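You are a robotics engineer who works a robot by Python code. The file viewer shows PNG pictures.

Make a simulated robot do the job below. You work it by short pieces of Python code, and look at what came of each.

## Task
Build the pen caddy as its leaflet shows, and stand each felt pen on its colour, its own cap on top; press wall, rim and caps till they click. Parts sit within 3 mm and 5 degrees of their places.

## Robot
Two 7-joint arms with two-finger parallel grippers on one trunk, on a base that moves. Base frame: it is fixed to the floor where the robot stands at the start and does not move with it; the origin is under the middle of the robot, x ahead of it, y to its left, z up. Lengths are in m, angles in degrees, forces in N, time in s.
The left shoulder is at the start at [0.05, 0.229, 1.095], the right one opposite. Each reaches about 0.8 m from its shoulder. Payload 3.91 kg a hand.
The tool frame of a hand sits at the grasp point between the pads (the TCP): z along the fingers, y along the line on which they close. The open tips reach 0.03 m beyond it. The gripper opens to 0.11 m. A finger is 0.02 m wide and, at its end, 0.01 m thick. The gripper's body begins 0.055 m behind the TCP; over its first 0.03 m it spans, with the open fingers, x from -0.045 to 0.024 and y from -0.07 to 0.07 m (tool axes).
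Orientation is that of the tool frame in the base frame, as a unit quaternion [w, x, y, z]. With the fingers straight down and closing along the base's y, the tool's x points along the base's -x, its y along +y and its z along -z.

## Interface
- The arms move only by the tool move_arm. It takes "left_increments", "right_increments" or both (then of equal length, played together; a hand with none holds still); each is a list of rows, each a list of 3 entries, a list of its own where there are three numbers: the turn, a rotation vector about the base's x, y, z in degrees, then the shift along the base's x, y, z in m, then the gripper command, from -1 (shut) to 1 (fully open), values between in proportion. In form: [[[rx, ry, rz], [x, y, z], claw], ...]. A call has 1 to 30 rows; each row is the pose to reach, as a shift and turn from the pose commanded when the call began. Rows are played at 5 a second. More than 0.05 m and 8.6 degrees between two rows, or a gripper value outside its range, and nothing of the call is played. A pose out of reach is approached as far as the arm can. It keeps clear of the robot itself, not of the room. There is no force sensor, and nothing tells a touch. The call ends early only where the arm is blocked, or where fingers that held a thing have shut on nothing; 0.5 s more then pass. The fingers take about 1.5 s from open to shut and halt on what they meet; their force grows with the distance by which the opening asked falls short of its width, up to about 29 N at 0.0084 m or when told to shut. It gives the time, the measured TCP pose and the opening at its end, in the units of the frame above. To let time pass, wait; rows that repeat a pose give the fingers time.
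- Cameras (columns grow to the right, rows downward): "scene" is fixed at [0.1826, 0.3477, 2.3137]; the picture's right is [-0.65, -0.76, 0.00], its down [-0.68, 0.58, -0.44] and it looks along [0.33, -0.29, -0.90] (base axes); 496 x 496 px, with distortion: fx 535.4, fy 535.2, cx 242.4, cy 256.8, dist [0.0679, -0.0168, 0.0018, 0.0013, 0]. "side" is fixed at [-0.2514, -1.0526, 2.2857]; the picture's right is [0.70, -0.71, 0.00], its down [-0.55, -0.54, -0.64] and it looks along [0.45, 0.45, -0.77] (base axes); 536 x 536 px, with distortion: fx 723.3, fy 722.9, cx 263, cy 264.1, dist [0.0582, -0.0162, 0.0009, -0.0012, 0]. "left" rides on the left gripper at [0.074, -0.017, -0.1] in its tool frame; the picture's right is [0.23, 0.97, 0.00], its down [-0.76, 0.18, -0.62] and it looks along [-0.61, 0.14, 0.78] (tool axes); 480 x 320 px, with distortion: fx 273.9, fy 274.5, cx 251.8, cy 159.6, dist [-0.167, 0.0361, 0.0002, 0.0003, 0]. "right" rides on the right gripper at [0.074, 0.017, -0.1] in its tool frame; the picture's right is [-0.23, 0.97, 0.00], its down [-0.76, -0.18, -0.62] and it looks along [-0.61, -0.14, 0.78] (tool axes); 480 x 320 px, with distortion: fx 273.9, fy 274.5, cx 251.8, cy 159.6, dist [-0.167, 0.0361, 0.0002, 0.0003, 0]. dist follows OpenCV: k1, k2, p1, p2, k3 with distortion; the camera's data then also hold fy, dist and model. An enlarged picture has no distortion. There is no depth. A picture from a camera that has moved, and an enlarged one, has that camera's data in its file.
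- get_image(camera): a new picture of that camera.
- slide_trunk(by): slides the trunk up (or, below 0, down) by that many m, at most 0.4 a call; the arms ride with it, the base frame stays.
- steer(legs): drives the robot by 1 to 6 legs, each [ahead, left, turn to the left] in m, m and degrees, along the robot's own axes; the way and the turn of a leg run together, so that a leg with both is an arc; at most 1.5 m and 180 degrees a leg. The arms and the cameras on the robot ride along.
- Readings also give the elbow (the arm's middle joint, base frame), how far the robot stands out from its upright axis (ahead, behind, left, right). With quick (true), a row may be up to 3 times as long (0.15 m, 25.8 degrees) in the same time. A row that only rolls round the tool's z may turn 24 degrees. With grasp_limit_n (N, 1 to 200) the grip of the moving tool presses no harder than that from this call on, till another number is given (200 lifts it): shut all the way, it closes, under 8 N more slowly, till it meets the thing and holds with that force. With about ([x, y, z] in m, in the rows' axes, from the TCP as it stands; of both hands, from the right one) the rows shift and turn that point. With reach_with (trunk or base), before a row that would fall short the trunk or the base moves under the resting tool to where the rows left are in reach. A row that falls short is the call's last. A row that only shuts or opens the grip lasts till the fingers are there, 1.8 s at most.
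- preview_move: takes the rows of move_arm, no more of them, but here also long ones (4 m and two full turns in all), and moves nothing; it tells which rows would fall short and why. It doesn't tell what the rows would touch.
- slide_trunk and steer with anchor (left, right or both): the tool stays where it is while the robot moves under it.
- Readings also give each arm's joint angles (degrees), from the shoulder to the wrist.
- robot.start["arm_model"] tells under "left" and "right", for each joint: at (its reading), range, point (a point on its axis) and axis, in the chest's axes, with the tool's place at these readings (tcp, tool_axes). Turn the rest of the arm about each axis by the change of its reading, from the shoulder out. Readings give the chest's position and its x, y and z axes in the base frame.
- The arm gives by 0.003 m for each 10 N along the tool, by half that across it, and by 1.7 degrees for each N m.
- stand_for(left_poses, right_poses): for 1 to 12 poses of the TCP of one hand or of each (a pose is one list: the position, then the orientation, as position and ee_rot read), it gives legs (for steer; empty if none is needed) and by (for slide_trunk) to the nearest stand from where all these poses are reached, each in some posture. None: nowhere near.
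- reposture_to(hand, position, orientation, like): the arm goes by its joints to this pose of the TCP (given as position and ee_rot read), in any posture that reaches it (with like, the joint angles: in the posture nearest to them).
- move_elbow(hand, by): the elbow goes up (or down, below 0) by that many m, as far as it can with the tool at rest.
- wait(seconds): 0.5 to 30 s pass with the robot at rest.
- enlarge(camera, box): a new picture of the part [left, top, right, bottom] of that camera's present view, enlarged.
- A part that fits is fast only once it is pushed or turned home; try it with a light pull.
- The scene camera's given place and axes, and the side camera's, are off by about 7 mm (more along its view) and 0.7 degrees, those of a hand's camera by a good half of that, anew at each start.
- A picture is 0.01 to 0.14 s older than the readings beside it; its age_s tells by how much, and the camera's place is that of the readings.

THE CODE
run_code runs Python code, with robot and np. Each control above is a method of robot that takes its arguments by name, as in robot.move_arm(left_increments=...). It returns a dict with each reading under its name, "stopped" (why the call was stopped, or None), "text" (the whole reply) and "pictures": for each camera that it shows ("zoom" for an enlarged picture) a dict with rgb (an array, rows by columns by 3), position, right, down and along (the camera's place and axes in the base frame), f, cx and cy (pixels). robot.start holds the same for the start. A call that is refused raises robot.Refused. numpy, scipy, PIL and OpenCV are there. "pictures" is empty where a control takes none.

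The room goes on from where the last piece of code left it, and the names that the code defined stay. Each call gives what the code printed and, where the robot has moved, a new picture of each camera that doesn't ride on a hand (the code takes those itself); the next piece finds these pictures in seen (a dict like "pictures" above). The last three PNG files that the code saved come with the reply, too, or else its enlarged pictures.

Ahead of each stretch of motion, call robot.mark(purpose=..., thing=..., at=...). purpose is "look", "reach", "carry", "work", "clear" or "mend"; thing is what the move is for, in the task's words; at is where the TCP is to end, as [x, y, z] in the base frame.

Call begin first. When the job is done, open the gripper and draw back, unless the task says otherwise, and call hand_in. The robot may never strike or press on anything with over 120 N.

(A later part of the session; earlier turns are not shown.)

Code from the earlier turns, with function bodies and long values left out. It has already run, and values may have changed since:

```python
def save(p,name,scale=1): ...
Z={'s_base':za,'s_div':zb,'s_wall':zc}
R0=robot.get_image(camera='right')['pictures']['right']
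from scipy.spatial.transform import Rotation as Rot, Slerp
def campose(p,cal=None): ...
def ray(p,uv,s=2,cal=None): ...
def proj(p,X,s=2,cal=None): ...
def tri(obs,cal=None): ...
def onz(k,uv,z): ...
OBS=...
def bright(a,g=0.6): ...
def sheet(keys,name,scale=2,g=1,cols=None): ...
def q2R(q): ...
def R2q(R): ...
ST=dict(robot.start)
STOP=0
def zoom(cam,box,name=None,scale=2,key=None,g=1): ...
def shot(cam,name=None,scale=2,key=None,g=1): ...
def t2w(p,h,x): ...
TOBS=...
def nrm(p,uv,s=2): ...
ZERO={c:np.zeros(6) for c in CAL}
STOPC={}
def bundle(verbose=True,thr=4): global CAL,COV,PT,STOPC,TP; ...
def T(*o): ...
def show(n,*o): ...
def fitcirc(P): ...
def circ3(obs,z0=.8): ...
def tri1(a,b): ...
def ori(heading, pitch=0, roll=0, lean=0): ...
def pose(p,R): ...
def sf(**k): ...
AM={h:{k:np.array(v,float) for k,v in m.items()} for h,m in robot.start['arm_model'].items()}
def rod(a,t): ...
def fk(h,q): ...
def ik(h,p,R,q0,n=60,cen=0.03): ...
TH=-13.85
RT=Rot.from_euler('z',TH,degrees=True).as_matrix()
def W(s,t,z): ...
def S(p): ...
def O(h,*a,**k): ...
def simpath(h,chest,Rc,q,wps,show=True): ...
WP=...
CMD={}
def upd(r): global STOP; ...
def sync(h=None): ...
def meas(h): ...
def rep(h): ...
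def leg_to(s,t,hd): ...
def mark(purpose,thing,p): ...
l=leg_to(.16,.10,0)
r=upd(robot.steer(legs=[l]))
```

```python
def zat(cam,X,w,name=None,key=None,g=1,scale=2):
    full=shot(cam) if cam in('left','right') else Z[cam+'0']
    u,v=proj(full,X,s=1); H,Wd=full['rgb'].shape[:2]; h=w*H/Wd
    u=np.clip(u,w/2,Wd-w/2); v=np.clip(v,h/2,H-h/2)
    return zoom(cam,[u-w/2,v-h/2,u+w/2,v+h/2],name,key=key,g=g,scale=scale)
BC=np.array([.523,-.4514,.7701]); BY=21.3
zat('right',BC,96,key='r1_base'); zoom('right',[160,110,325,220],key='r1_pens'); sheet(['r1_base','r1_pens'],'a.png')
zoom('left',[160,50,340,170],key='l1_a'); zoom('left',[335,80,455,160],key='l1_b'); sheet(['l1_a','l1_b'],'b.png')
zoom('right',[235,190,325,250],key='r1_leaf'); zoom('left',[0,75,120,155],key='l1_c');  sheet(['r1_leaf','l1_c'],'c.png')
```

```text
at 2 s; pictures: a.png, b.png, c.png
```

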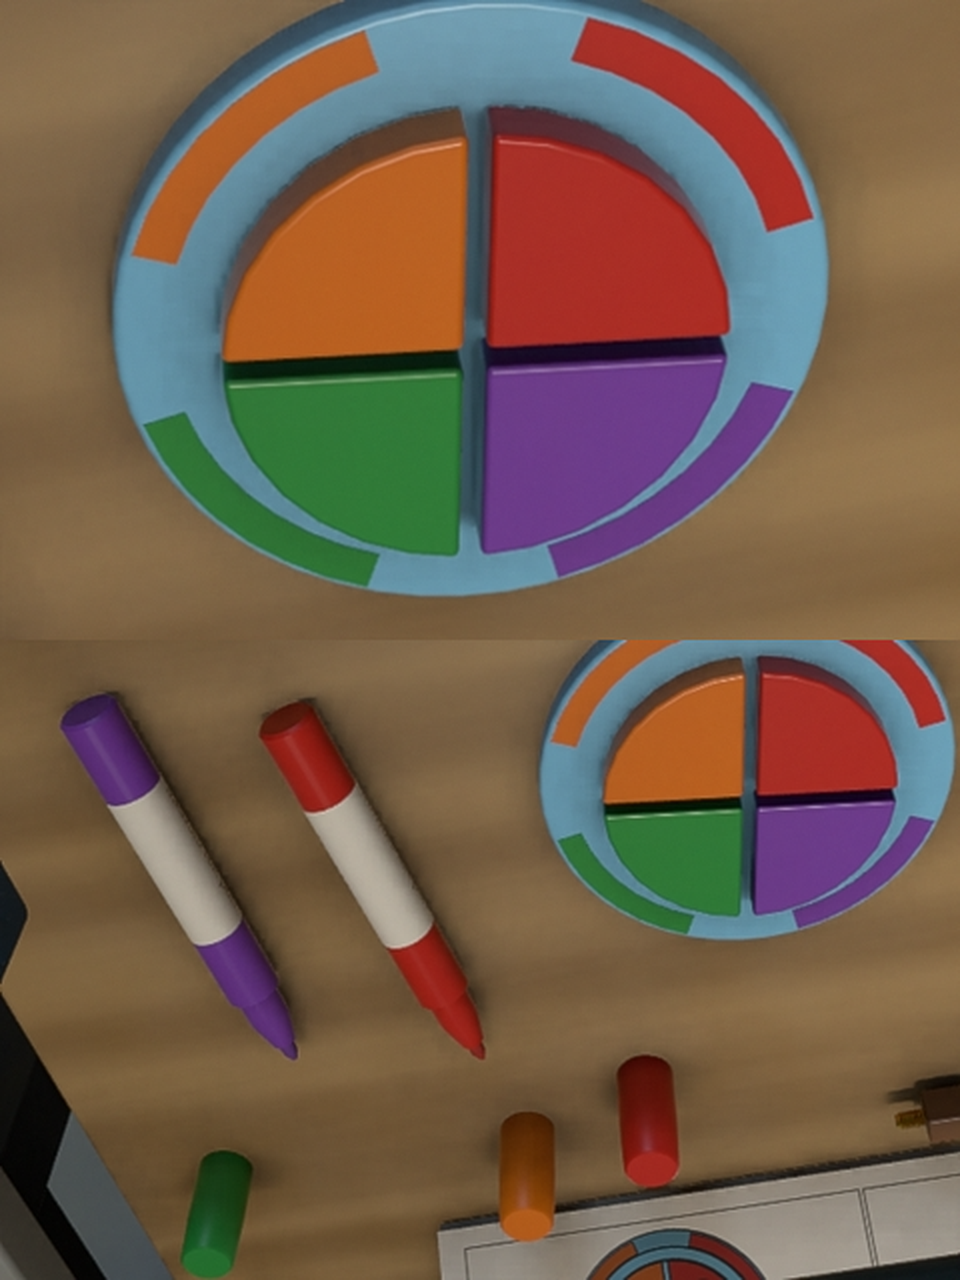

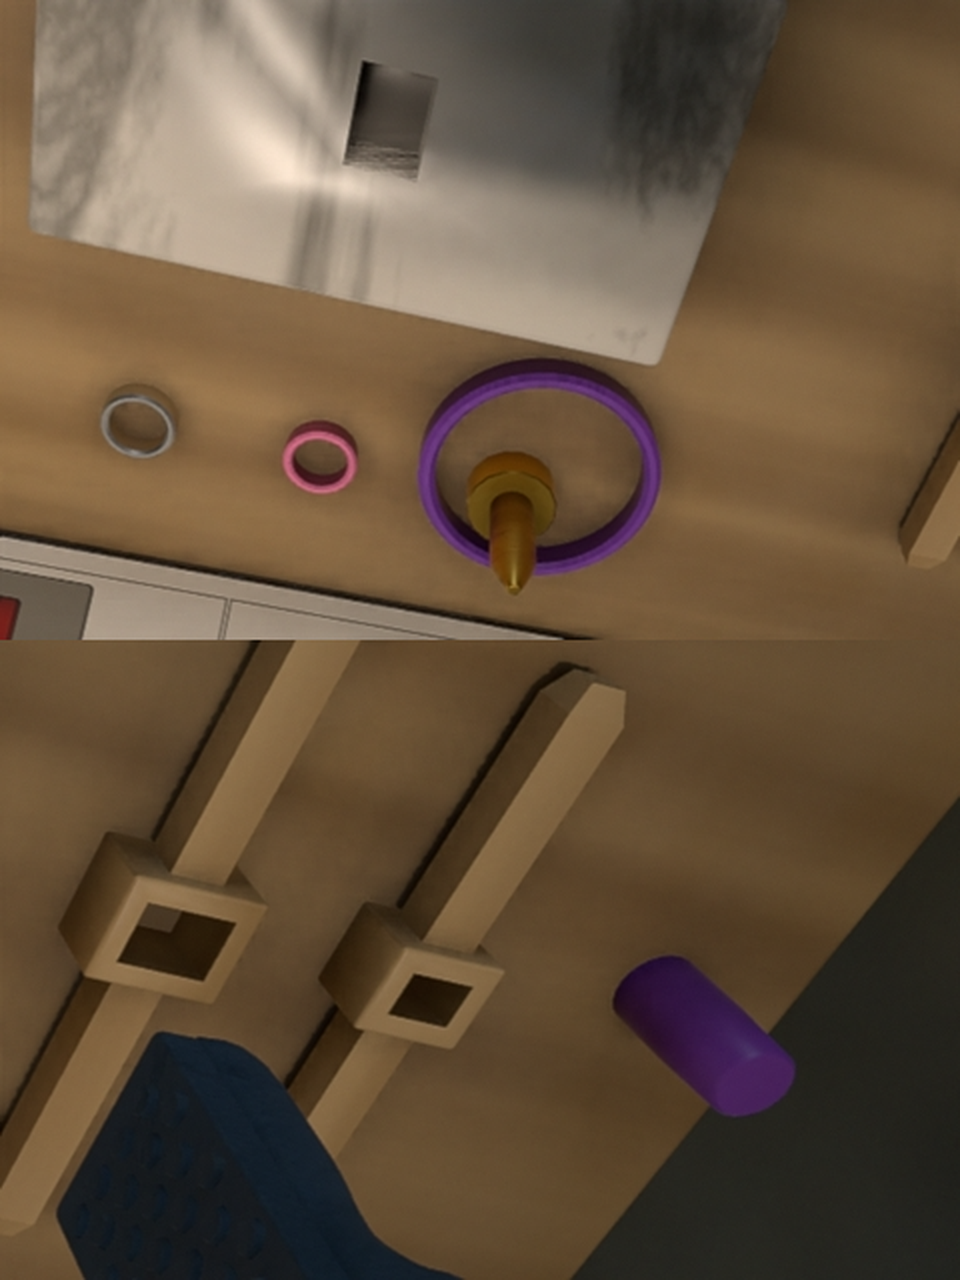

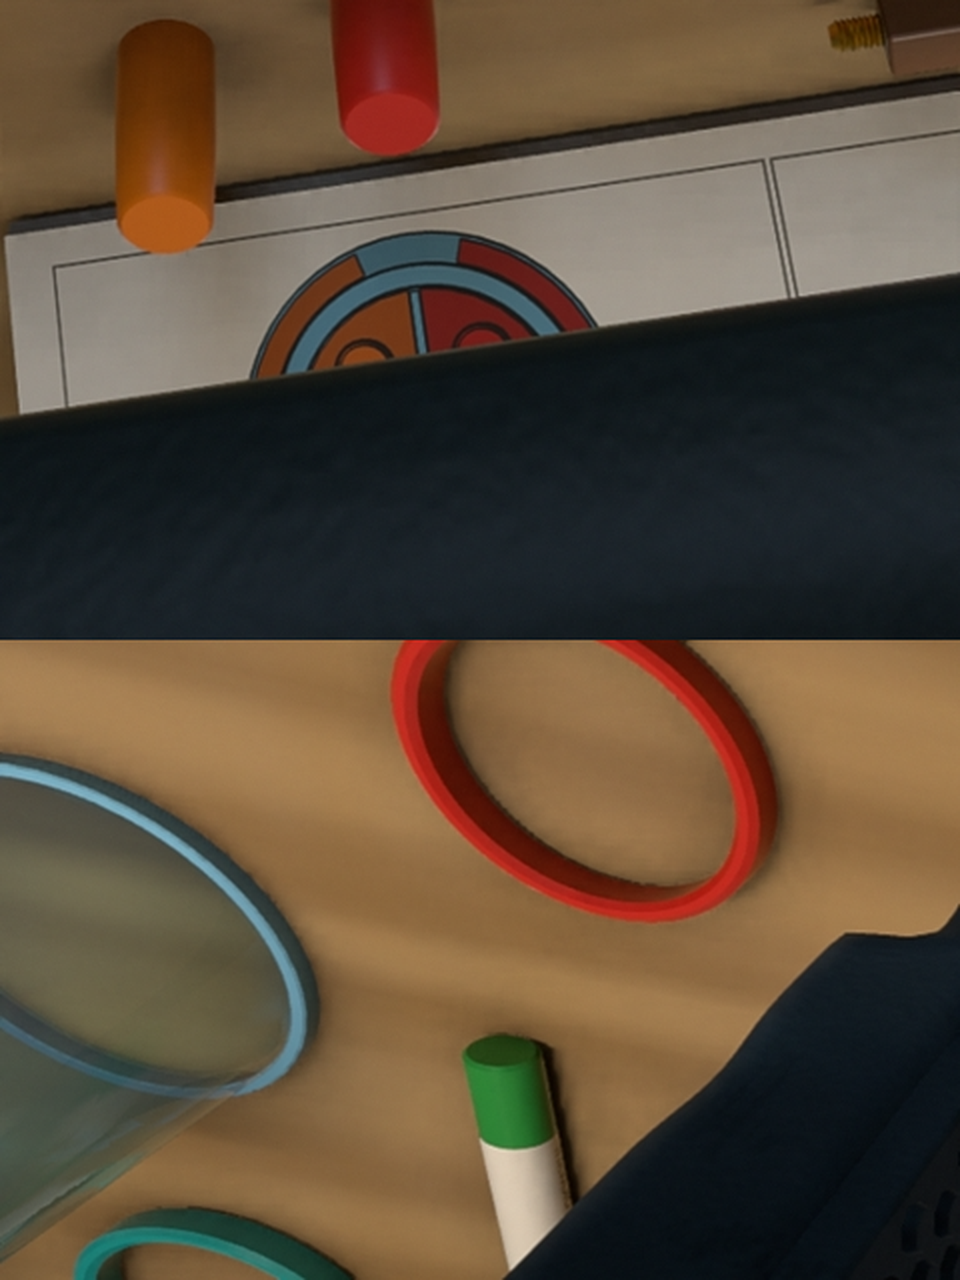

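```python
def add(k,d):
    for n,uv in d.items(): OBS.setdefault(n,[]).append((k,uv))
add('r1_base',{'pg_o':(557,577),'pr_o':(793,391),'pr_i':(753,382),'gp_o':(368,587),'go_o':(144,424),'go_i':(185,412),'og_o':(132,256),'og_i':(176,264),'or_o':(366,30),'or_i':(378,71),'ro_o':(587,18),'ro_i':(572,61),'rp_o':(813,218),'rp_i':(768,231)})
add('r1_pens',{'rtip':(483,418),'ptip':(294,418),'rcap':(652,528),'gcap':(205,622),'rend':(286,79),'leafR':(438,591)})
add('l1_a',{'hNL':(438,77),'hNR':(361,60),'hFL':(416,181),'gold':(514,590)})
add('l1_b',{'pcap':(757,445),'b1':(444,387),'b2':(472,347),'b3':(203,341),'b4':(149,261)})
add('s_wall',{'gend':(355,746)}); add('l1_c',{'gend':(502,410)})
add('s_or',{'ocap':(252,662)}); add('r1_leaf',{'ocap':(164,223)})
add('s_base',{'pend':(923,486)}); add('r1_pens',{'pend':(88,72)}); add('r0_pens',{'pend':(350,96)})
bundle()
c,_=fitcirc([PT[n] for n in PT if n.endswith('_o')]); print(c,PT['pg_o'])
for n in ['farTL','farTR','nearTL','nearTR','gtip','gend','rtip','rend','ptip','pend','oend','rcap','ocap','gcap','pcap']: print(n,S(PT[n]))
from scipy.ndimage import uniform_filter1d
def plan(h,wps,v=.042,w=7.5,blend=1.5,nmin=1):
    p0,R0,g0=CMD[h]; P=[p0];RR=[R0];G=[g0]
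    for wp in wps:
        P.append(np.array(wp[0],float)); RR.append(wp[1] if len(wp)>1 and wp[1] is not None else RR[-1]); G.append(wp[2] if len(wp)>2 and wp[2] is not None else G[-1])
    L=[0]
    for i in range(1,len(P)): L.append(L[-1]+max(np.linalg.norm(P[i]-P[i-1])/v,np.degrees(Rot.from_matrix(RR[i]@RR[i-1].T).magnitude())/w,1e-3))
    L=np.array(L); du=.02; pad=blend/2 if len(wps)>1 else 0
    u=np.clip(np.linspace(-pad,L[-1]+pad,int((L[-1]+2*pad)/du)+2),0,L[-1])
    pp=np.array([np.interp(u,L,np.array(P)[:,k]) for k in range(3)]).T; gg=np.interp(u,L,G)
    qq=Slerp(L,Rot.from_matrix(RR))(u).as_quat()
    for i in range(1,len(qq)):
        if qq[i]@qq[i-1]<0: qq[i]*=-1
    if pad:
        k=int(blend/du)//2*2-1; pp=uniform_filter1d(pp,k,axis=0,mode='nearest'); qq=uniform_filter1d(qq,k,axis=0,mode='nearest')
    ro=Rot.from_quat(qq)
    dl=np.maximum(np.linalg.norm(np.diff(pp,axis=0),axis=1)/v,np.degrees((ro[1:]*ro[:-1].inv()).magnitude())/w)+1e-9; l=np.r_[0,np.cumsum(dl)]
    ramp=2.0; n=max(int(np.ceil(l[-1]+min(ramp,l[-1]*.9))),nmin)
    if 30<n<=32: n=30
    tt=(np.arange(n)+.5); vel=np.minimum(1,np.minimum(tt,n-tt)/ramp); s=np.cumsum(vel)/vel.sum()*l[-1]; s=np.minimum(s,l[-1])
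    out=[(np.array([np.interp(x,l,pp[:,k]) for k in range(3)]),Slerp(l,ro)(x).as_matrix(),float(np.interp(x,l,gg))) for x in s]
    out[-1]=(P[-1],RR[-1],G[-1]); return out
def rows_of(h,seq):
    p0,R0,_=CMD[h]
    return [[np.degrees(Rot.from_matrix(R@R0.T).as_rotvec()).tolist(),(p-p0).tolist(),float(np.clip(2*g/.11-1,-1,1))] for p,R,g in seq]
def play(h,seq,quiet=False,**kw):
    for i in range(0,len(seq),30):
        part=seq[i:i+30]; r=upd(robot.move_arm(**{h+'_increments':rows_of(h,part)},**kw)); CMD[h]=part[-1]
        if r['stopped'] or np.linalg.norm(meas(h)[0]-CMD[h][0])>.02:
            print(r['text']); rep(h); sync(h); return r
    if not quiet: rep(h)
    return r
def go(h,wps,v=.042,w=7.5,blend=1.5,nmin=1,**kw): return play(h,plan(h,wps,v,w,blend,nmin),**kw)
def prev(h,wps,**k):
    seq=plan(h,wps,**k); n=len(seq)
    if n>30: seq=[seq[i] for i in np.linspace(0,n-1,30).round().astype(int)]
    print(n,'rows:',robot.preview_move(**{h+'_increments':rows_of(h,seq)})['text'])
D1=(PT['farTL']+PT['farTR'])/2
prev('right',[(D1+[0,0,.075],O(-90),.03),(D1+[0,0,.045],)])
```

```text
res b1 l1_b [ 4.2 -0.9]
  res b2 l1_b [-52.1 -13.4]
scene [-7.   0.3  1.6] [-0.85  0.32  0.46] +- [2.  2.2 2.1] [0.09 0.08 0.03]
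side [ 0.6 -0.1 -3.8] [-0.   -0.05  0.06] +- [1.9 2.4 2.5] [0.08 0.07 0.05]
left [-3.6  0.8 -0.5] [0.3  0.51 0.09] +- [0.4 1.2 1.7] [0.15 0.12 0.08]
right [-1.3 -1.4  1.1] [-0.18 -0.15  0.29] +- [0.4 1.2 1.7] [0.13 0.12 0.08]
{'pad': array([0.0096, 0.0006, 0.0274]), 'scr': array([ 0.0055,  0.0163, -0.0501]), 'L': array([ 0.0122,  0.0129, -0.0661])} cost 100.31904198132187 4 pt sd [0.0007 0.0006 0.0022]
[ 0.5227 -0.4518] [ 0.5755 -0.4578  0.7695]
farTL [0.6311 0.0571 0.8609]
farTR [ 0.6311 -0.018   0.8608]
nearTL [0.5826 0.0568 0.8609]
nearTR [ 0.583  -0.0182  0.8607]
gtip [0.8912 0.1308 0.7691]
gend [0.7634 0.1378 0.7653]
rtip [ 0.6972 -0.4073  0.769 ]
rend [ 0.5693 -0.4262  0.7692]
ptip [ 0.6838 -0.4634  0.7691]
pend [ 0.5554 -0.4752  0.7688]
oend [ 0.7966 -0.5119  0.7691]
rcap [ 0.7237 -0.3611  0.8007]
ocap [ 0.7397 -0.4034  0.8005]
gcap [ 0.734  -0.5055  0.8007]
pcap [0.6243 0.7196 0.8005]
15 rows: every row is in reach
at 2 s; pictures: scene, side
```

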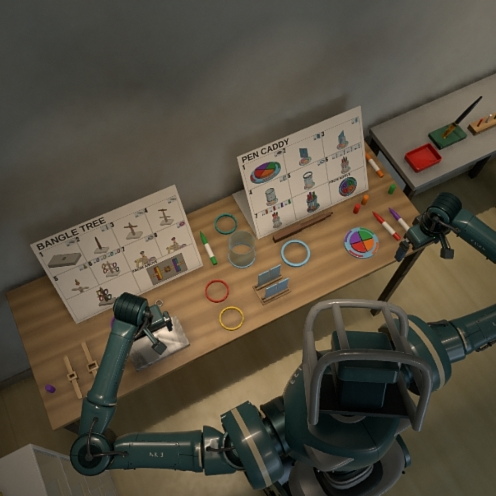

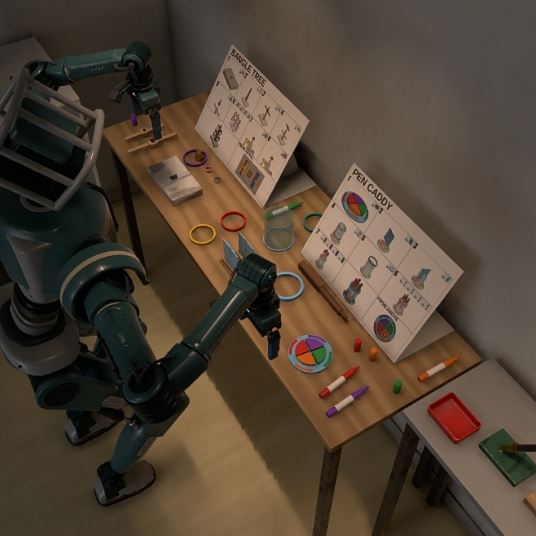

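```python
OBS.pop('b2')
mark('reach','first divider',D1)
go('right',[(D1+[0,0,.075],O(-90),.03),(D1+[0,0,.04],)])
shot('right','a.png',key='r2')
zat('right',D1,150,key='r2_a'); zat('right',BC,96,key='r2_base'); sheet(['r2_a','r2_base'],'b.png')
zat('side',D1+[0,0,.02],90,'c.png',key='d2')
```

```text
right S [0.6307 0.0195 0.899 ] err mm [-0.4  0.1 -1.9] deg [ 0.07 -0.09 -0.12] w 0.029 q [ 82.  26. -80.  94. -97.  96. -23.] elb [ 0.49 -0.24  1.06] t 5.3 stopped None
at 5 s; pictures: scene, side, a.png, b.png, c.png
```

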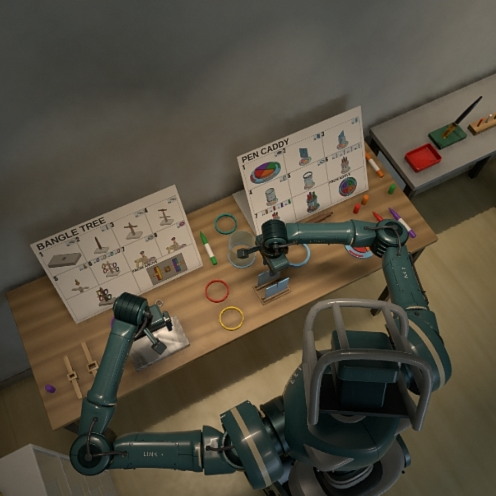

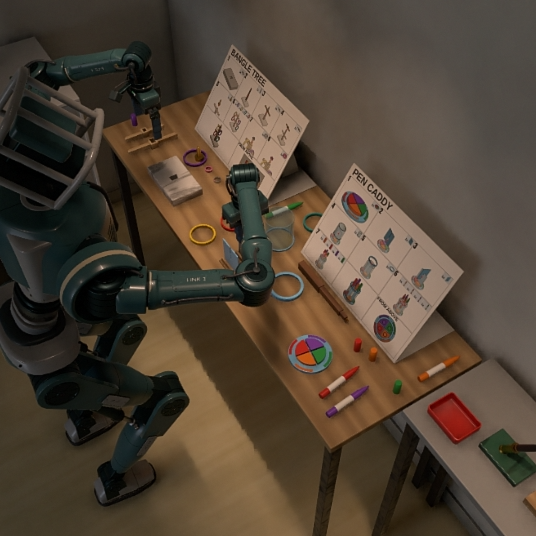

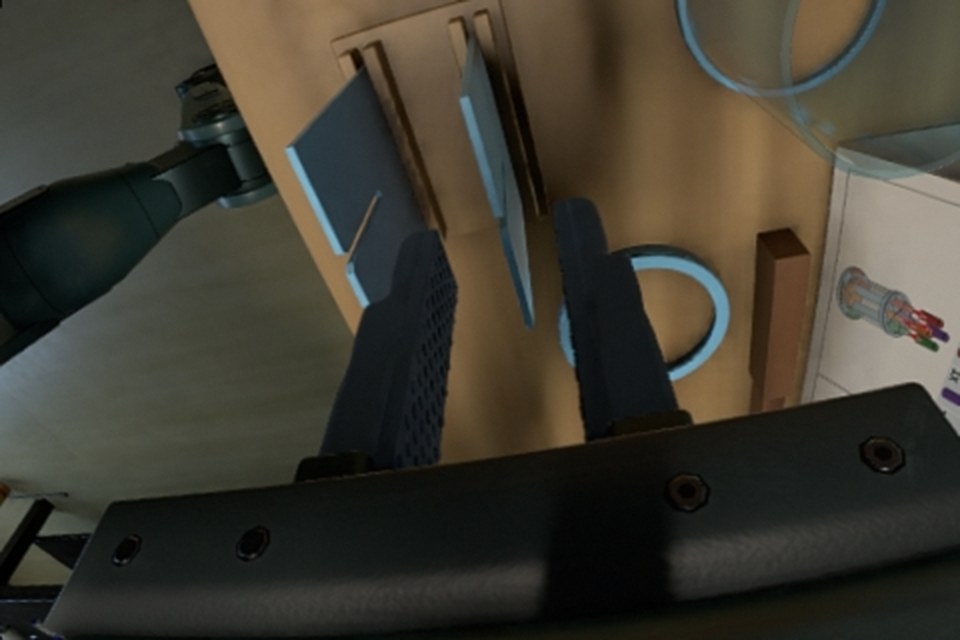

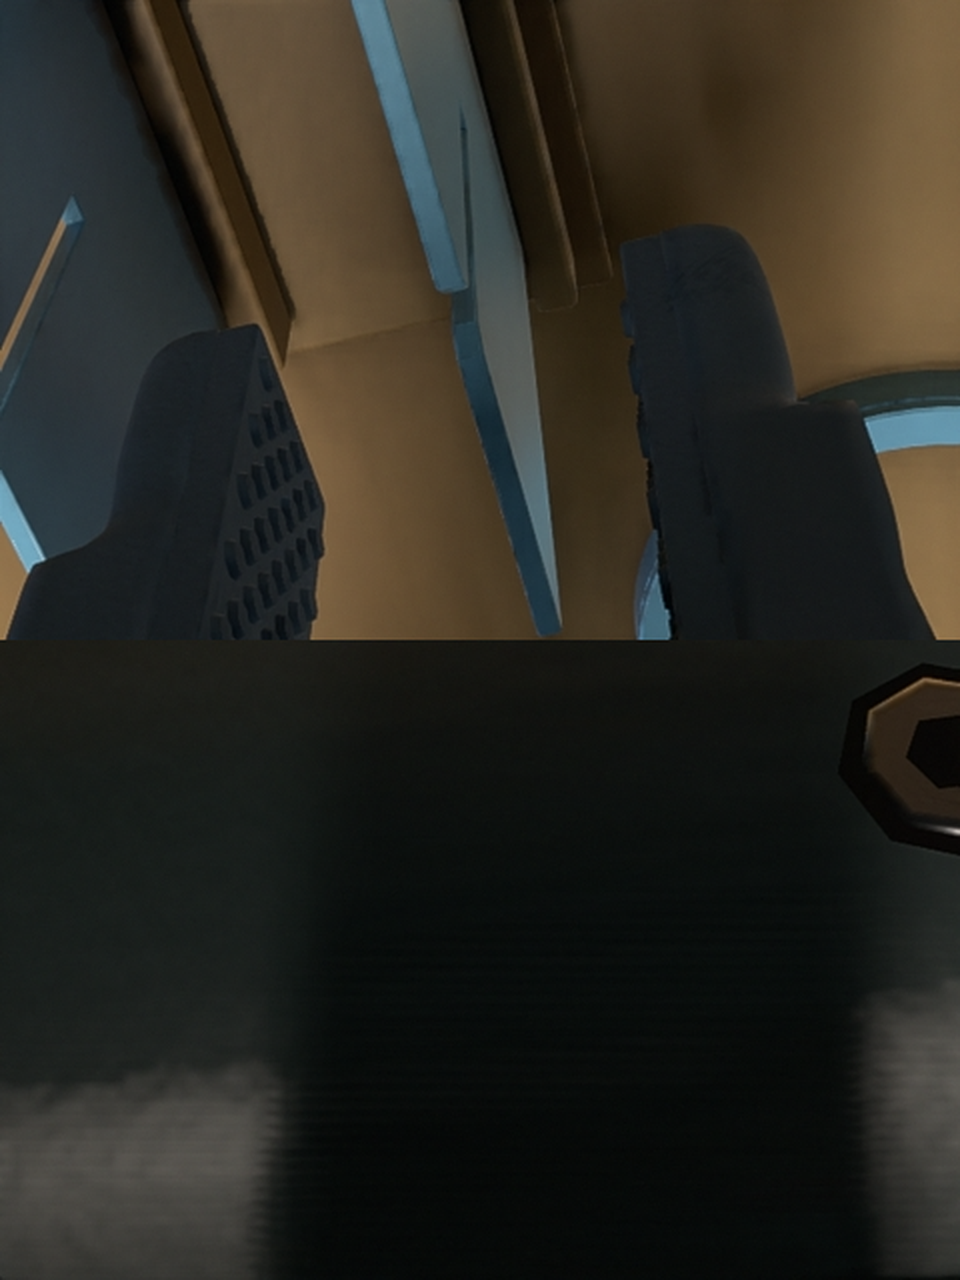

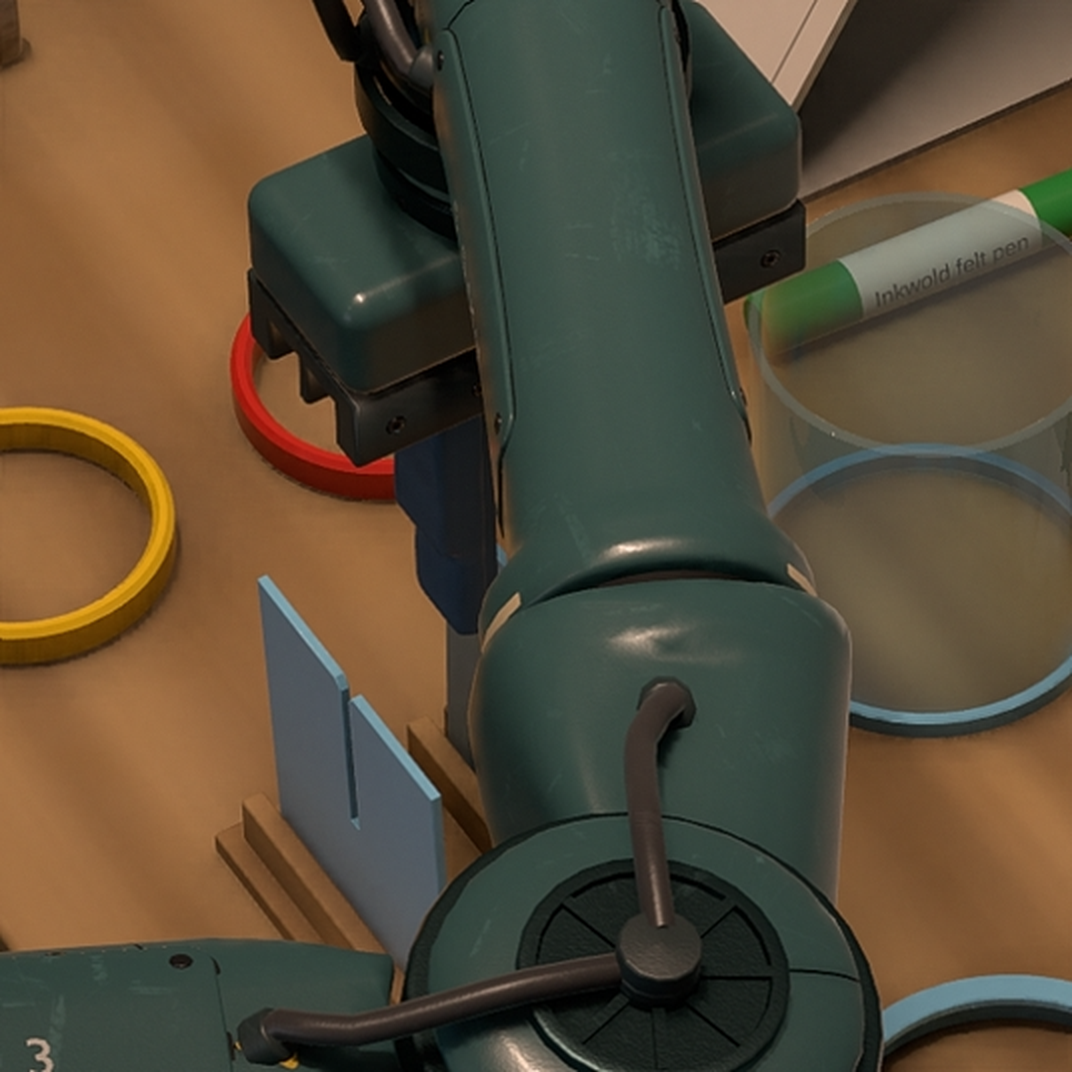

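```python
zoom('right',[135,0,255,80],key='r2_b'); zoom('right',[345,65,465,145],key='r2_c'); sheet(['r2_b','r2_c'],'a.png',g=.8)
for n in ['farTL','nearTL','rackNL']: print(n,proj(Z['r2_b'],PT[n]))
print(proj(Z['r2_a'],PT['farTR']))
for n in ['post1','post2','leafL']: print(n,proj(Z['r2_c'],PT[n]))
zoom('right',[135,80,255,160],key='r2_d'); zoom('right',[390,120,480,180],key='r2_e'); sheet(['r2_d','r2_e'],'b.png',g=.8)
```

```text
farTL [796.8065 435.7703]
nearTL [179.495  597.4411]
rackNL [298.5353 202.9129]
[561.4355 638.1134]
post1 [429.0553 500.0605]
post2 [303.8018 519.9729]
leafL [552.5155 122.698 ]
at 5 s; pictures: a.png, b.png
```

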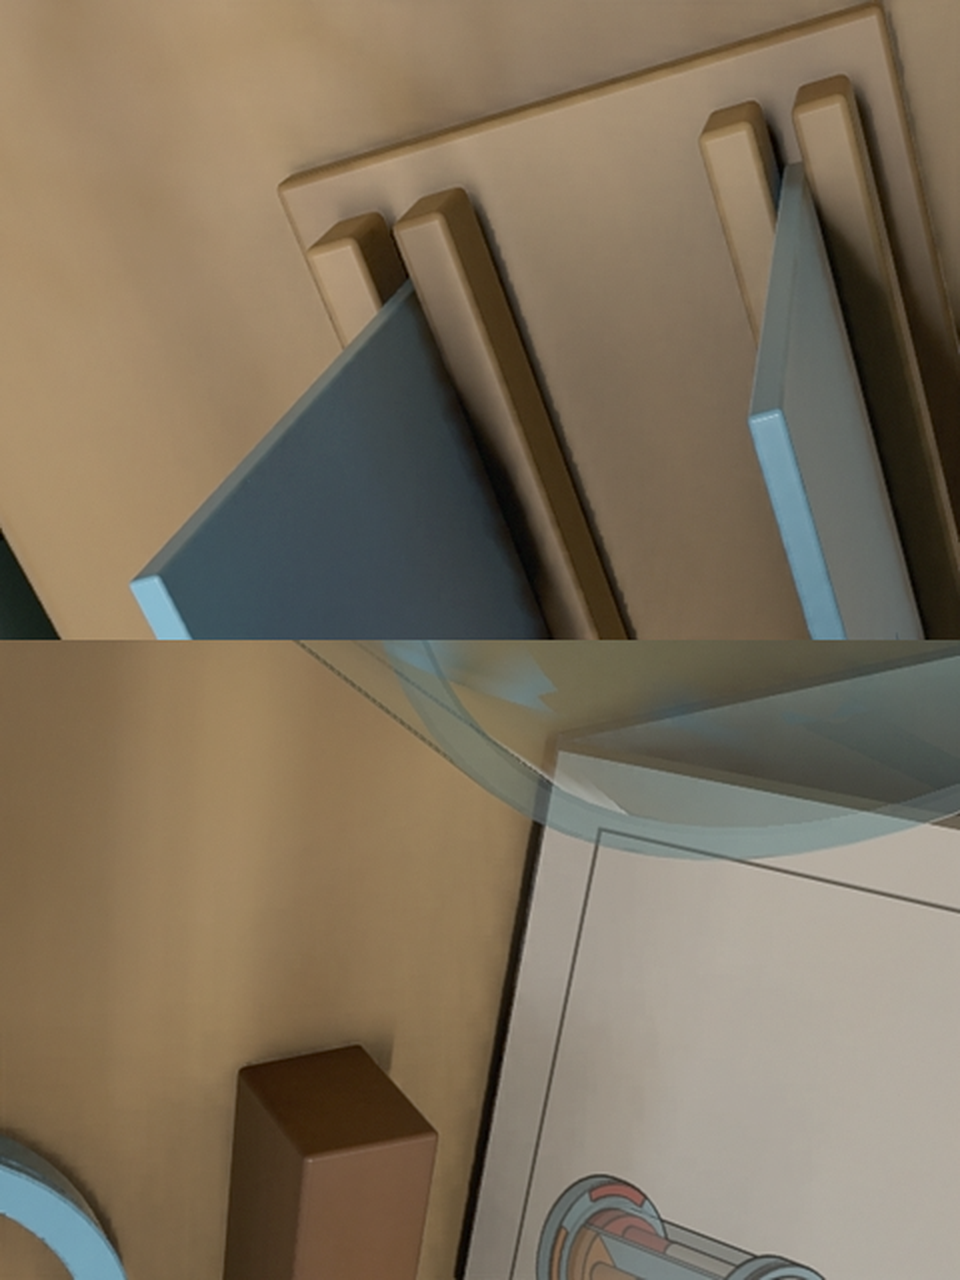

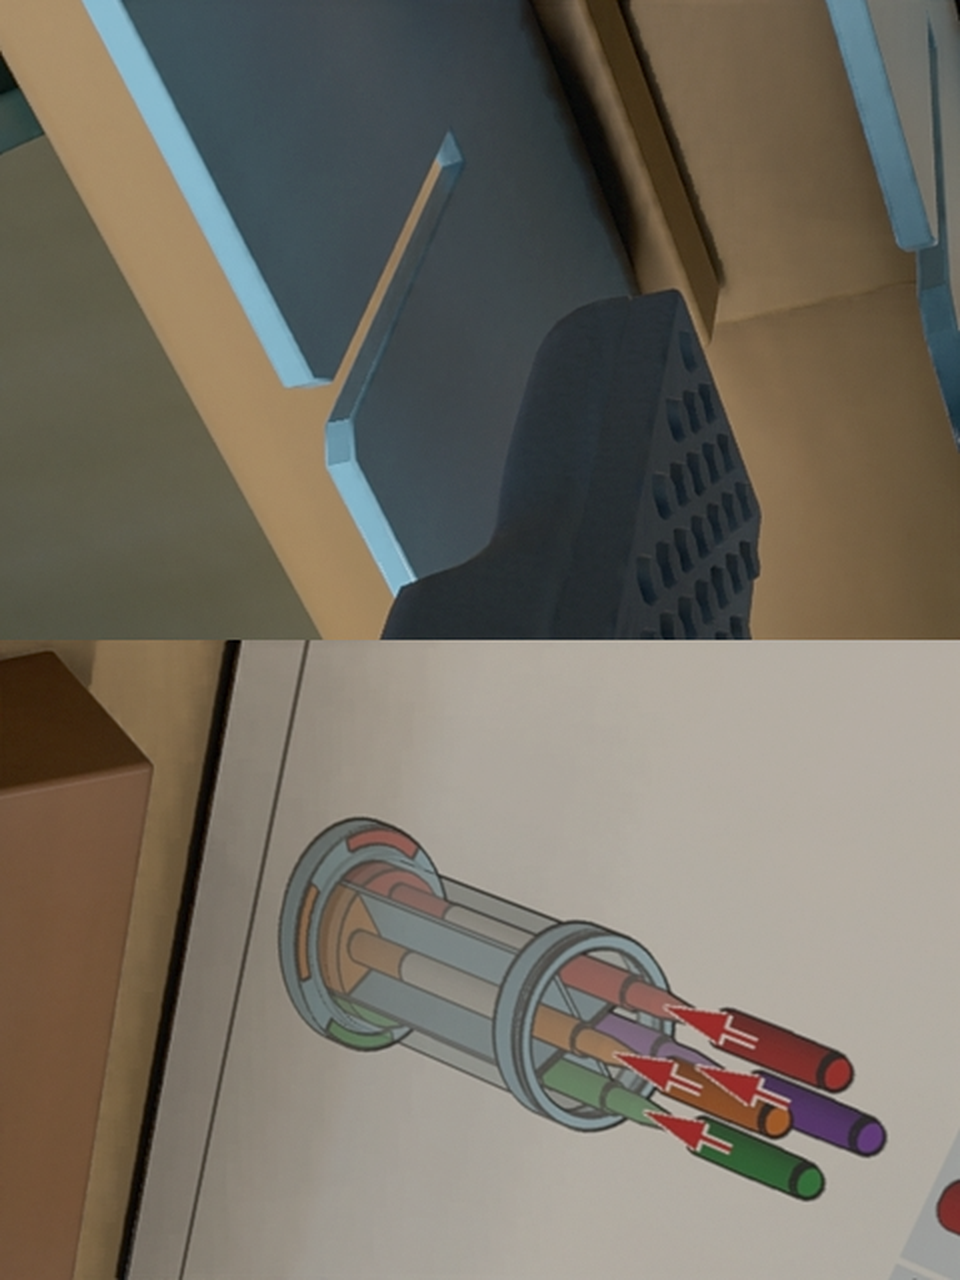

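```python
add('r2_b',{'farTL':(765,412),'nearTL':(144,579),'rackNL':(279,187)})
add('r2_a',{'farTR':(551,634)})
add('r2_c',{'post1':(437,494),'post2':(305,518),'leafL':(558,110)})
TOBS+=[('r2_a','right','pad',1,-1,(259,322)),('r2_a','right','pad',-1,-1,(325,505)),('r2_a','right','pad',1,1,(620,242))]
bundle()
c,_=fitcirc([PT[n] for n in PT if n.endswith('_o')]); print(c,PT['pg_o'])
for n in ['farTL','farTR','nearTL','nearTR','rackNL','rtip','rcap']: print(n,S(PT[n]))
for k,v in STOPC.items(): print(k,(v[:3]*1000).round(2),np.degrees(v[3:]).round(2))
zt=PT['farTL'][2]
print('thick',np.linalg.norm(onz('r2_b',(749,416),zt)-onz('r2_b',(781,409),zt)))
def onplane(k,uv,p0,n):
    o,d=ray(Z[k] if isinstance(k,str) else k,uv); return o+d*((p0-o)@n)/(d@n)
print('bottom',S(onplane('r2_b',(795,163),PT['farTL'],W(0,1,0))))
for uv in [(449,129),(464,160),(352,421),(354,461),(312,384),(332,381)]: print(S(onplane('r2_d',uv,PT['nearTL']+W(.0012,0,0),W(1,0,0))))
```

```text
res ('pad', 1, -1) r0_f1 [-22.4  -9. ]
  res ('pad', -1, -1) r0_f1 [-18.4  -7.2]
  res ('pad', 1, 1) r0_f2 [ -2.1 -10.2]
  res ('pad', -1, 1) r0_f2 [-1.3 -4.5]
  res ('pad', 1, -1) r2_a [3.1 5.4]
  res ('pad', -1, -1) r2_a [2.4 5.5]
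  res ('pad', 1, 1) r2_a [-0.3  8.1]
scene [-5.4 -0.1  0.6] [-0.86  0.25  0.46] +- [1.5 1.8 1.9] [0.06 0.06 0.03]
side [ 0.1  1.2 -3. ] [ 0.06 -0.04  0.02] +- [1.5 2.3 2. ] [0.07 0.05 0.04]
left [-4.   0.7 -1.1] [0.21 0.62 0.11] +- [0.4 1.2 1.6] [0.13 0.11 0.08]
right [-0.1 -1.   2.2] [-0.23 -0.26  0.2 ] +- [0.3 1.2 1.6] [0.1  0.09 0.07]
{'pad': array([0.0097, 0.0007, 0.0273]), 'scr': array([ 0.0055,  0.0161, -0.0505]), 'L': array([ 0.0123,  0.0129, -0.0665])} cost 108.29476314901956 4 pt sd [0.0005 0.0004 0.0021]
[ 0.5231 -0.4513] [ 0.5758 -0.4573  0.7702]
farTL [0.6307 0.0578 0.8617]
farTR [ 0.6312 -0.0177  0.8616]
nearTL [0.5824 0.0573 0.8616]
nearTR [ 0.583  -0.0179  0.8615]
rackNL [0.5721 0.0691 0.7669]
rtip [ 0.6975 -0.4067  0.7697]
rcap [ 0.7239 -0.3605  0.8013]
('left', 0) [-0.03 -0.02 -0.01] [ 0.01 -0.01  0.  ]
('left', 1) [ 0.06  0.02 -0.14] [ 0.    0.03 -0.  ]
('right', 0) [-0.09  0.05 -0.06] [-0.02 -0.02 -0.01]
('right', 1) [ 0.34 -0.14 -0.1 ] [0.03 0.08 0.02]
('right', 2) [0.45 0.16 0.42] [-0.02  0.01  0.02]
thick 0.0023240567096043333
bottom [0.6277 0.0578 0.7633]
[0.5836 0.0208 0.8119]
[0.5836 0.0173 0.8114]
[0.5836 0.0183 0.8593]
[0.5836 0.0164 0.8621]
[0.5836 0.0239 0.8627]
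[0.5836 0.0221 0.8593]
at 5 s; pictures: none, as the robot has not moved
```

```python
for k in ['r0_f1','r0_base','r1','r1_base','r2','r2_a','l0','l1']:
    p=Z[k];h=p['cam'];R=q2R(p[h+'_ee_rot']);o,Rc=campose(p,ZERO)
    print(k,(R.T@(o-p[h+'_position'])*1000).round(1),(R.T@Rc).T.ravel().round(4))
print(R0['position'],Z['r0_f1']['position'])
```

```text
r0_f1 [ 72.8  19.3 -99.3] [-0.2295  0.9733  0.0026 -0.7618 -0.1779 -0.6229 -0.6058 -0.1449  0.7823]
r0_base [ 72.8  19.3 -99.3] [-0.2295  0.9733  0.0026 -0.7618 -0.1779 -0.6229 -0.6058 -0.1449  0.7823]
r1 [  72.5   17.  -100. ] [-0.2282  0.9736  0.0002 -0.7616 -0.1783 -0.623  -0.6065 -0.1423  0.7822]
r1_base [  72.5   17.  -100. ] [-0.2282  0.9736  0.0002 -0.7616 -0.1783 -0.623  -0.6065 -0.1423  0.7822]
r2 [  74.9   18.  -100.8] [-0.2276  0.9738 -0.0022 -0.7627 -0.1797 -0.6213 -0.6054 -0.1397  0.7835]
r2_a [  74.9   18.  -100.8] [-0.2276  0.9738 -0.0022 -0.7627 -0.1797 -0.6213 -0.6054 -0.1397  0.7835]
l0 [  73.1  -17.6 -100.8] [ 0.227   0.9739  0.0009 -0.7616  0.1781 -0.623  -0.6069  0.1408  0.7822]
l1 [  72.8  -16.8 -100.3] [ 0.2249  0.9744  0.0005 -0.762   0.1763 -0.6231 -0.6073  0.1397  0.7821]
[ 0.2211 -0.4133  1.1184] [ 0.2211 -0.4133  1.1184]
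at 5 s; pictures: none, as the robot has not moved
```

```python
def mount(h):
    sg=1 if h=='right' else -1; a=np.radians(13.2)*sg; e=np.array([np.cos(a),np.sin(a),0]); zz=np.array([0,0,1.])
    r=np.array([-np.sin(a),np.cos(a),0]); al=-.6229*e+.7823*zz; al/=np.linalg.norm(al)
    return .076*e+[0,0,-.1],np.array([r,np.cross(al,r),al]).T
def camtcp(p):
    o,Rc=campose(p,ZERO); m,Rm=mount(p['cam']); R=Rc@Rm.T; return o-R@m,R
def fix(p):
    if p['cam'] in('left','right'):
        x,R=camtcp(p); p.setdefault('read',p[p['cam']+'_position']); p[p['cam']+'_position']=x; p[p['cam']+'_ee_rot']=R2q(R)
    return p
for k in Z: fix(Z[k])
_z2,_s2=zoom,shot
def zoom(*a,**k): return fix(_z2(*a,**k))
def shot(*a,**k): return fix(_s2(*a,**k))
for k in ['s_rh','d_rh']: Z[k]['right_position']=(np.array(robot.start['right_position'])+Z['r0_f1']['right_position'])/2
for k in ['s_lh','d_lh']: Z[k]['left_position']=(np.array(robot.start['left_position'])+Z['l0']['left_position'])/2
bundle()
c,_=fitcirc([PT[n] for n in PT if n.endswith('_o')]); print(c,PT['pg_o'])
for n in ['farTL','farTR','nearTL','nearTR','rackNL','rtip','rcap']: print(n,S(PT[n]))
for k,v in STOPC.items(): print(k,(v[:3]*1000).round(2),np.degrees(v[3:]).round(2))
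for k in ['r1','r2']: print(S(Z[k]['read']),S(camtcp(Z[k])[0]))
print(S(CMD['right'][0]), np.degrees(Rot.from_matrix(camtcp(Z['r2'])[1]@CMD['right'][1].T).as_rotvec()))
```

```text
res ('pad', 1, -1) r0_f1 [-4.1 -0.9]
scene [-5.9  1.4  2.4] [-0.8   0.26  0.49] +- [1.5 1.8 1.9] [0.06 0.06 0.03]
side [-1.2 -0.2 -2.6] [0.03 0.   0.04] +- [1.5 2.3 2. ] [0.07 0.05 0.04]
left [-4.6  2.  -0.7] [0.31 0.61 0.13] +- [0.4 1.2 1.6] [0.13 0.11 0.08]
right [ 0.9 -1.4  2.2] [-0.28 -0.32  0.27] +- [0.3 1.2 1.6] [0.1  0.09 0.07]
{'pad': array([0.0096, 0.0006, 0.0273]), 'scr': array([ 0.0055,  0.0161, -0.0505]), 'L': array([ 0.0122,  0.0128, -0.0664])} cost 75.87034402582756 4 pt sd [0.0005 0.0004 0.0021]
[ 0.5235 -0.451 ] [ 0.5763 -0.4571  0.7701]
farTL [0.6313 0.058  0.8617]
farTR [ 0.6317 -0.0175  0.8616]
nearTL [0.5831 0.0575 0.8616]
nearTR [ 0.5835 -0.0176  0.8615]
rackNL [0.5727 0.0692 0.7669]
rtip [ 0.6978 -0.4063  0.7697]
rcap [ 0.7241 -0.3602  0.8014]
('left', 0) [-0.03 -0.01 -0.01] [ 0.   -0.01  0.  ]
('left', 1) [ 0.11 -0.03 -0.11] [ 0.01  0.04 -0.  ]
('right', 0) [-0.14  0.11 -0.02] [-0.04 -0.03 -0.02]
('right', 1) [ 0.27 -0.1  -0.04] [0.02 0.07 0.01]
('right', 2) [0.15 0.15 0.31] [-0.01 -0.01  0.  ]
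[ 0.4536 -0.3317  1.0184] [ 0.4551 -0.3321  1.0184]
[0.6307 0.0195 0.899 ] [0.6316 0.0206 0.8996]
[0.6311 0.0195 0.9009] [ 0.1138 -0.2554 -0.0733]
at 5 s; pictures: none, as the robot has not moved
```

```python
def cur(h): return camtcp(shot(h))
def grip(h,g,n=1,**kw):
    p,R,_=CMD[h]; return play(h,[(p,R,g)]*n,**kw)
def off(h): return CMD[h][0]-cur(h)[0]
tg=W(.6298,.0202,.864)
mark('reach','first divider',tg)
seq=plan('right',[(tg+off('right'),None,.018)],v=.02); seq.append((seq[-1][0],seq[-1][1],0))
play('right',seq)
shot('right','a.png',key='r3',g=.8); print(S(camtcp(Z['r3'])[0]))
```

```text
right S [0.6293 0.0187 0.8654] err mm [-0.1 -0.5  0.2] deg [-0.02 -0.16 -0.12] w 0.0022 q [  78.   26.  -82.   94. -100.   93.  -24.] elb [ 0.49 -0.25  1.04] t 7.2 stopped None
[0.6296 0.0177 0.8635]
at 7 s; pictures: scene, side, a.png
```

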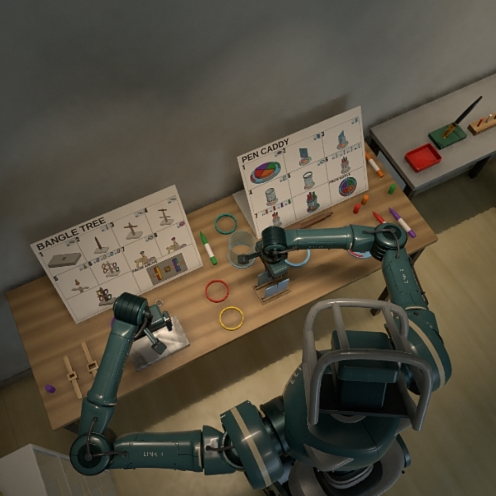

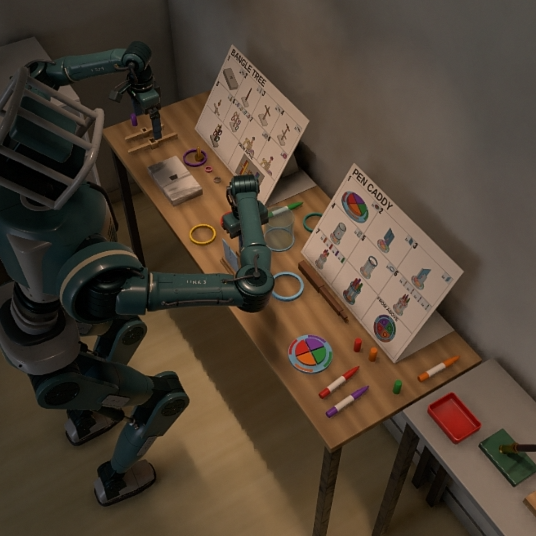

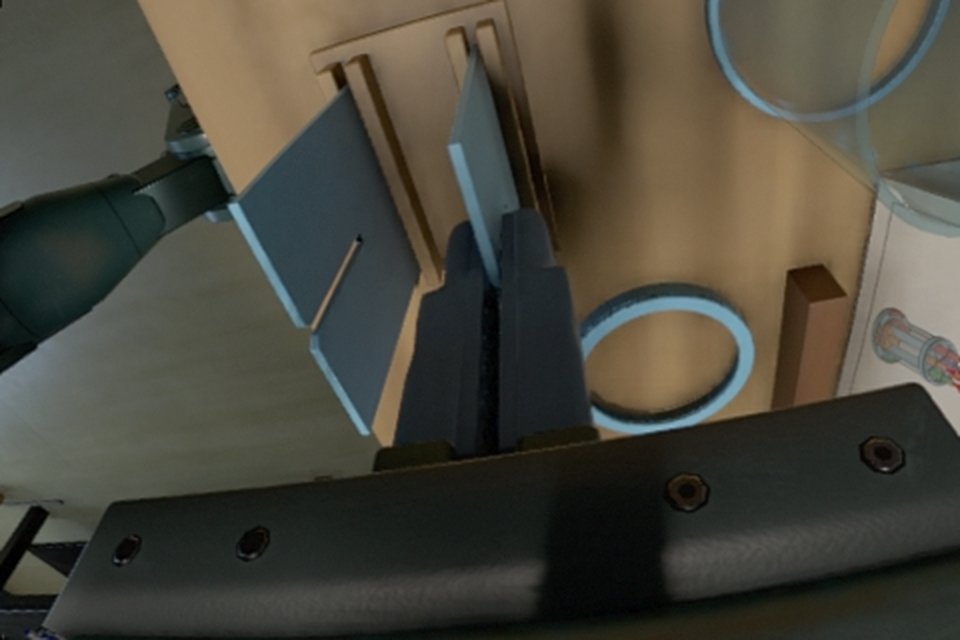

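```python
zoom('right',[165,0,300,90],key='r3_a')
BC=np.array([.5235,-.451,.7701])
mark('carry','first divider',BC+[0,0,.099])
p=CMD['right'][0]
go('right',[(p+[0,0,.05],),(BC+[0,0,.15]+W(0,-.001,0),ori(BY-135)),(BC+[0,0,.122]+W(0,-.001,0),)],v=.035,blend=1.2)
shot('right','a.png',key='r4',g=.8); print(S(camtcp(Z['r4'])[0]))
zoom('right',[165,0,300,90],key='r4_a'); sheet(['r3_a','r4_a'],'b.png',g=.8)
zat('scene',BC+[0,0,.03],83,'c.png',key='s4');zat('side',BC+[0,0,.03],90,key='d4');
```

```text
right S [ 0.6179 -0.3122  0.8931] err mm [1.9 1.  1. ] deg [-0.03  0.25  0.29] w 0.0022 q [ 76.  70. -74.  93. -95.  93. -57.] elb [ 0.33 -0.41  1.07] t 10.5 stopped None
[ 0.6177 -0.3123  0.8924]
at 10 s; pictures: scene, side, a.png, b.png, c.png
```

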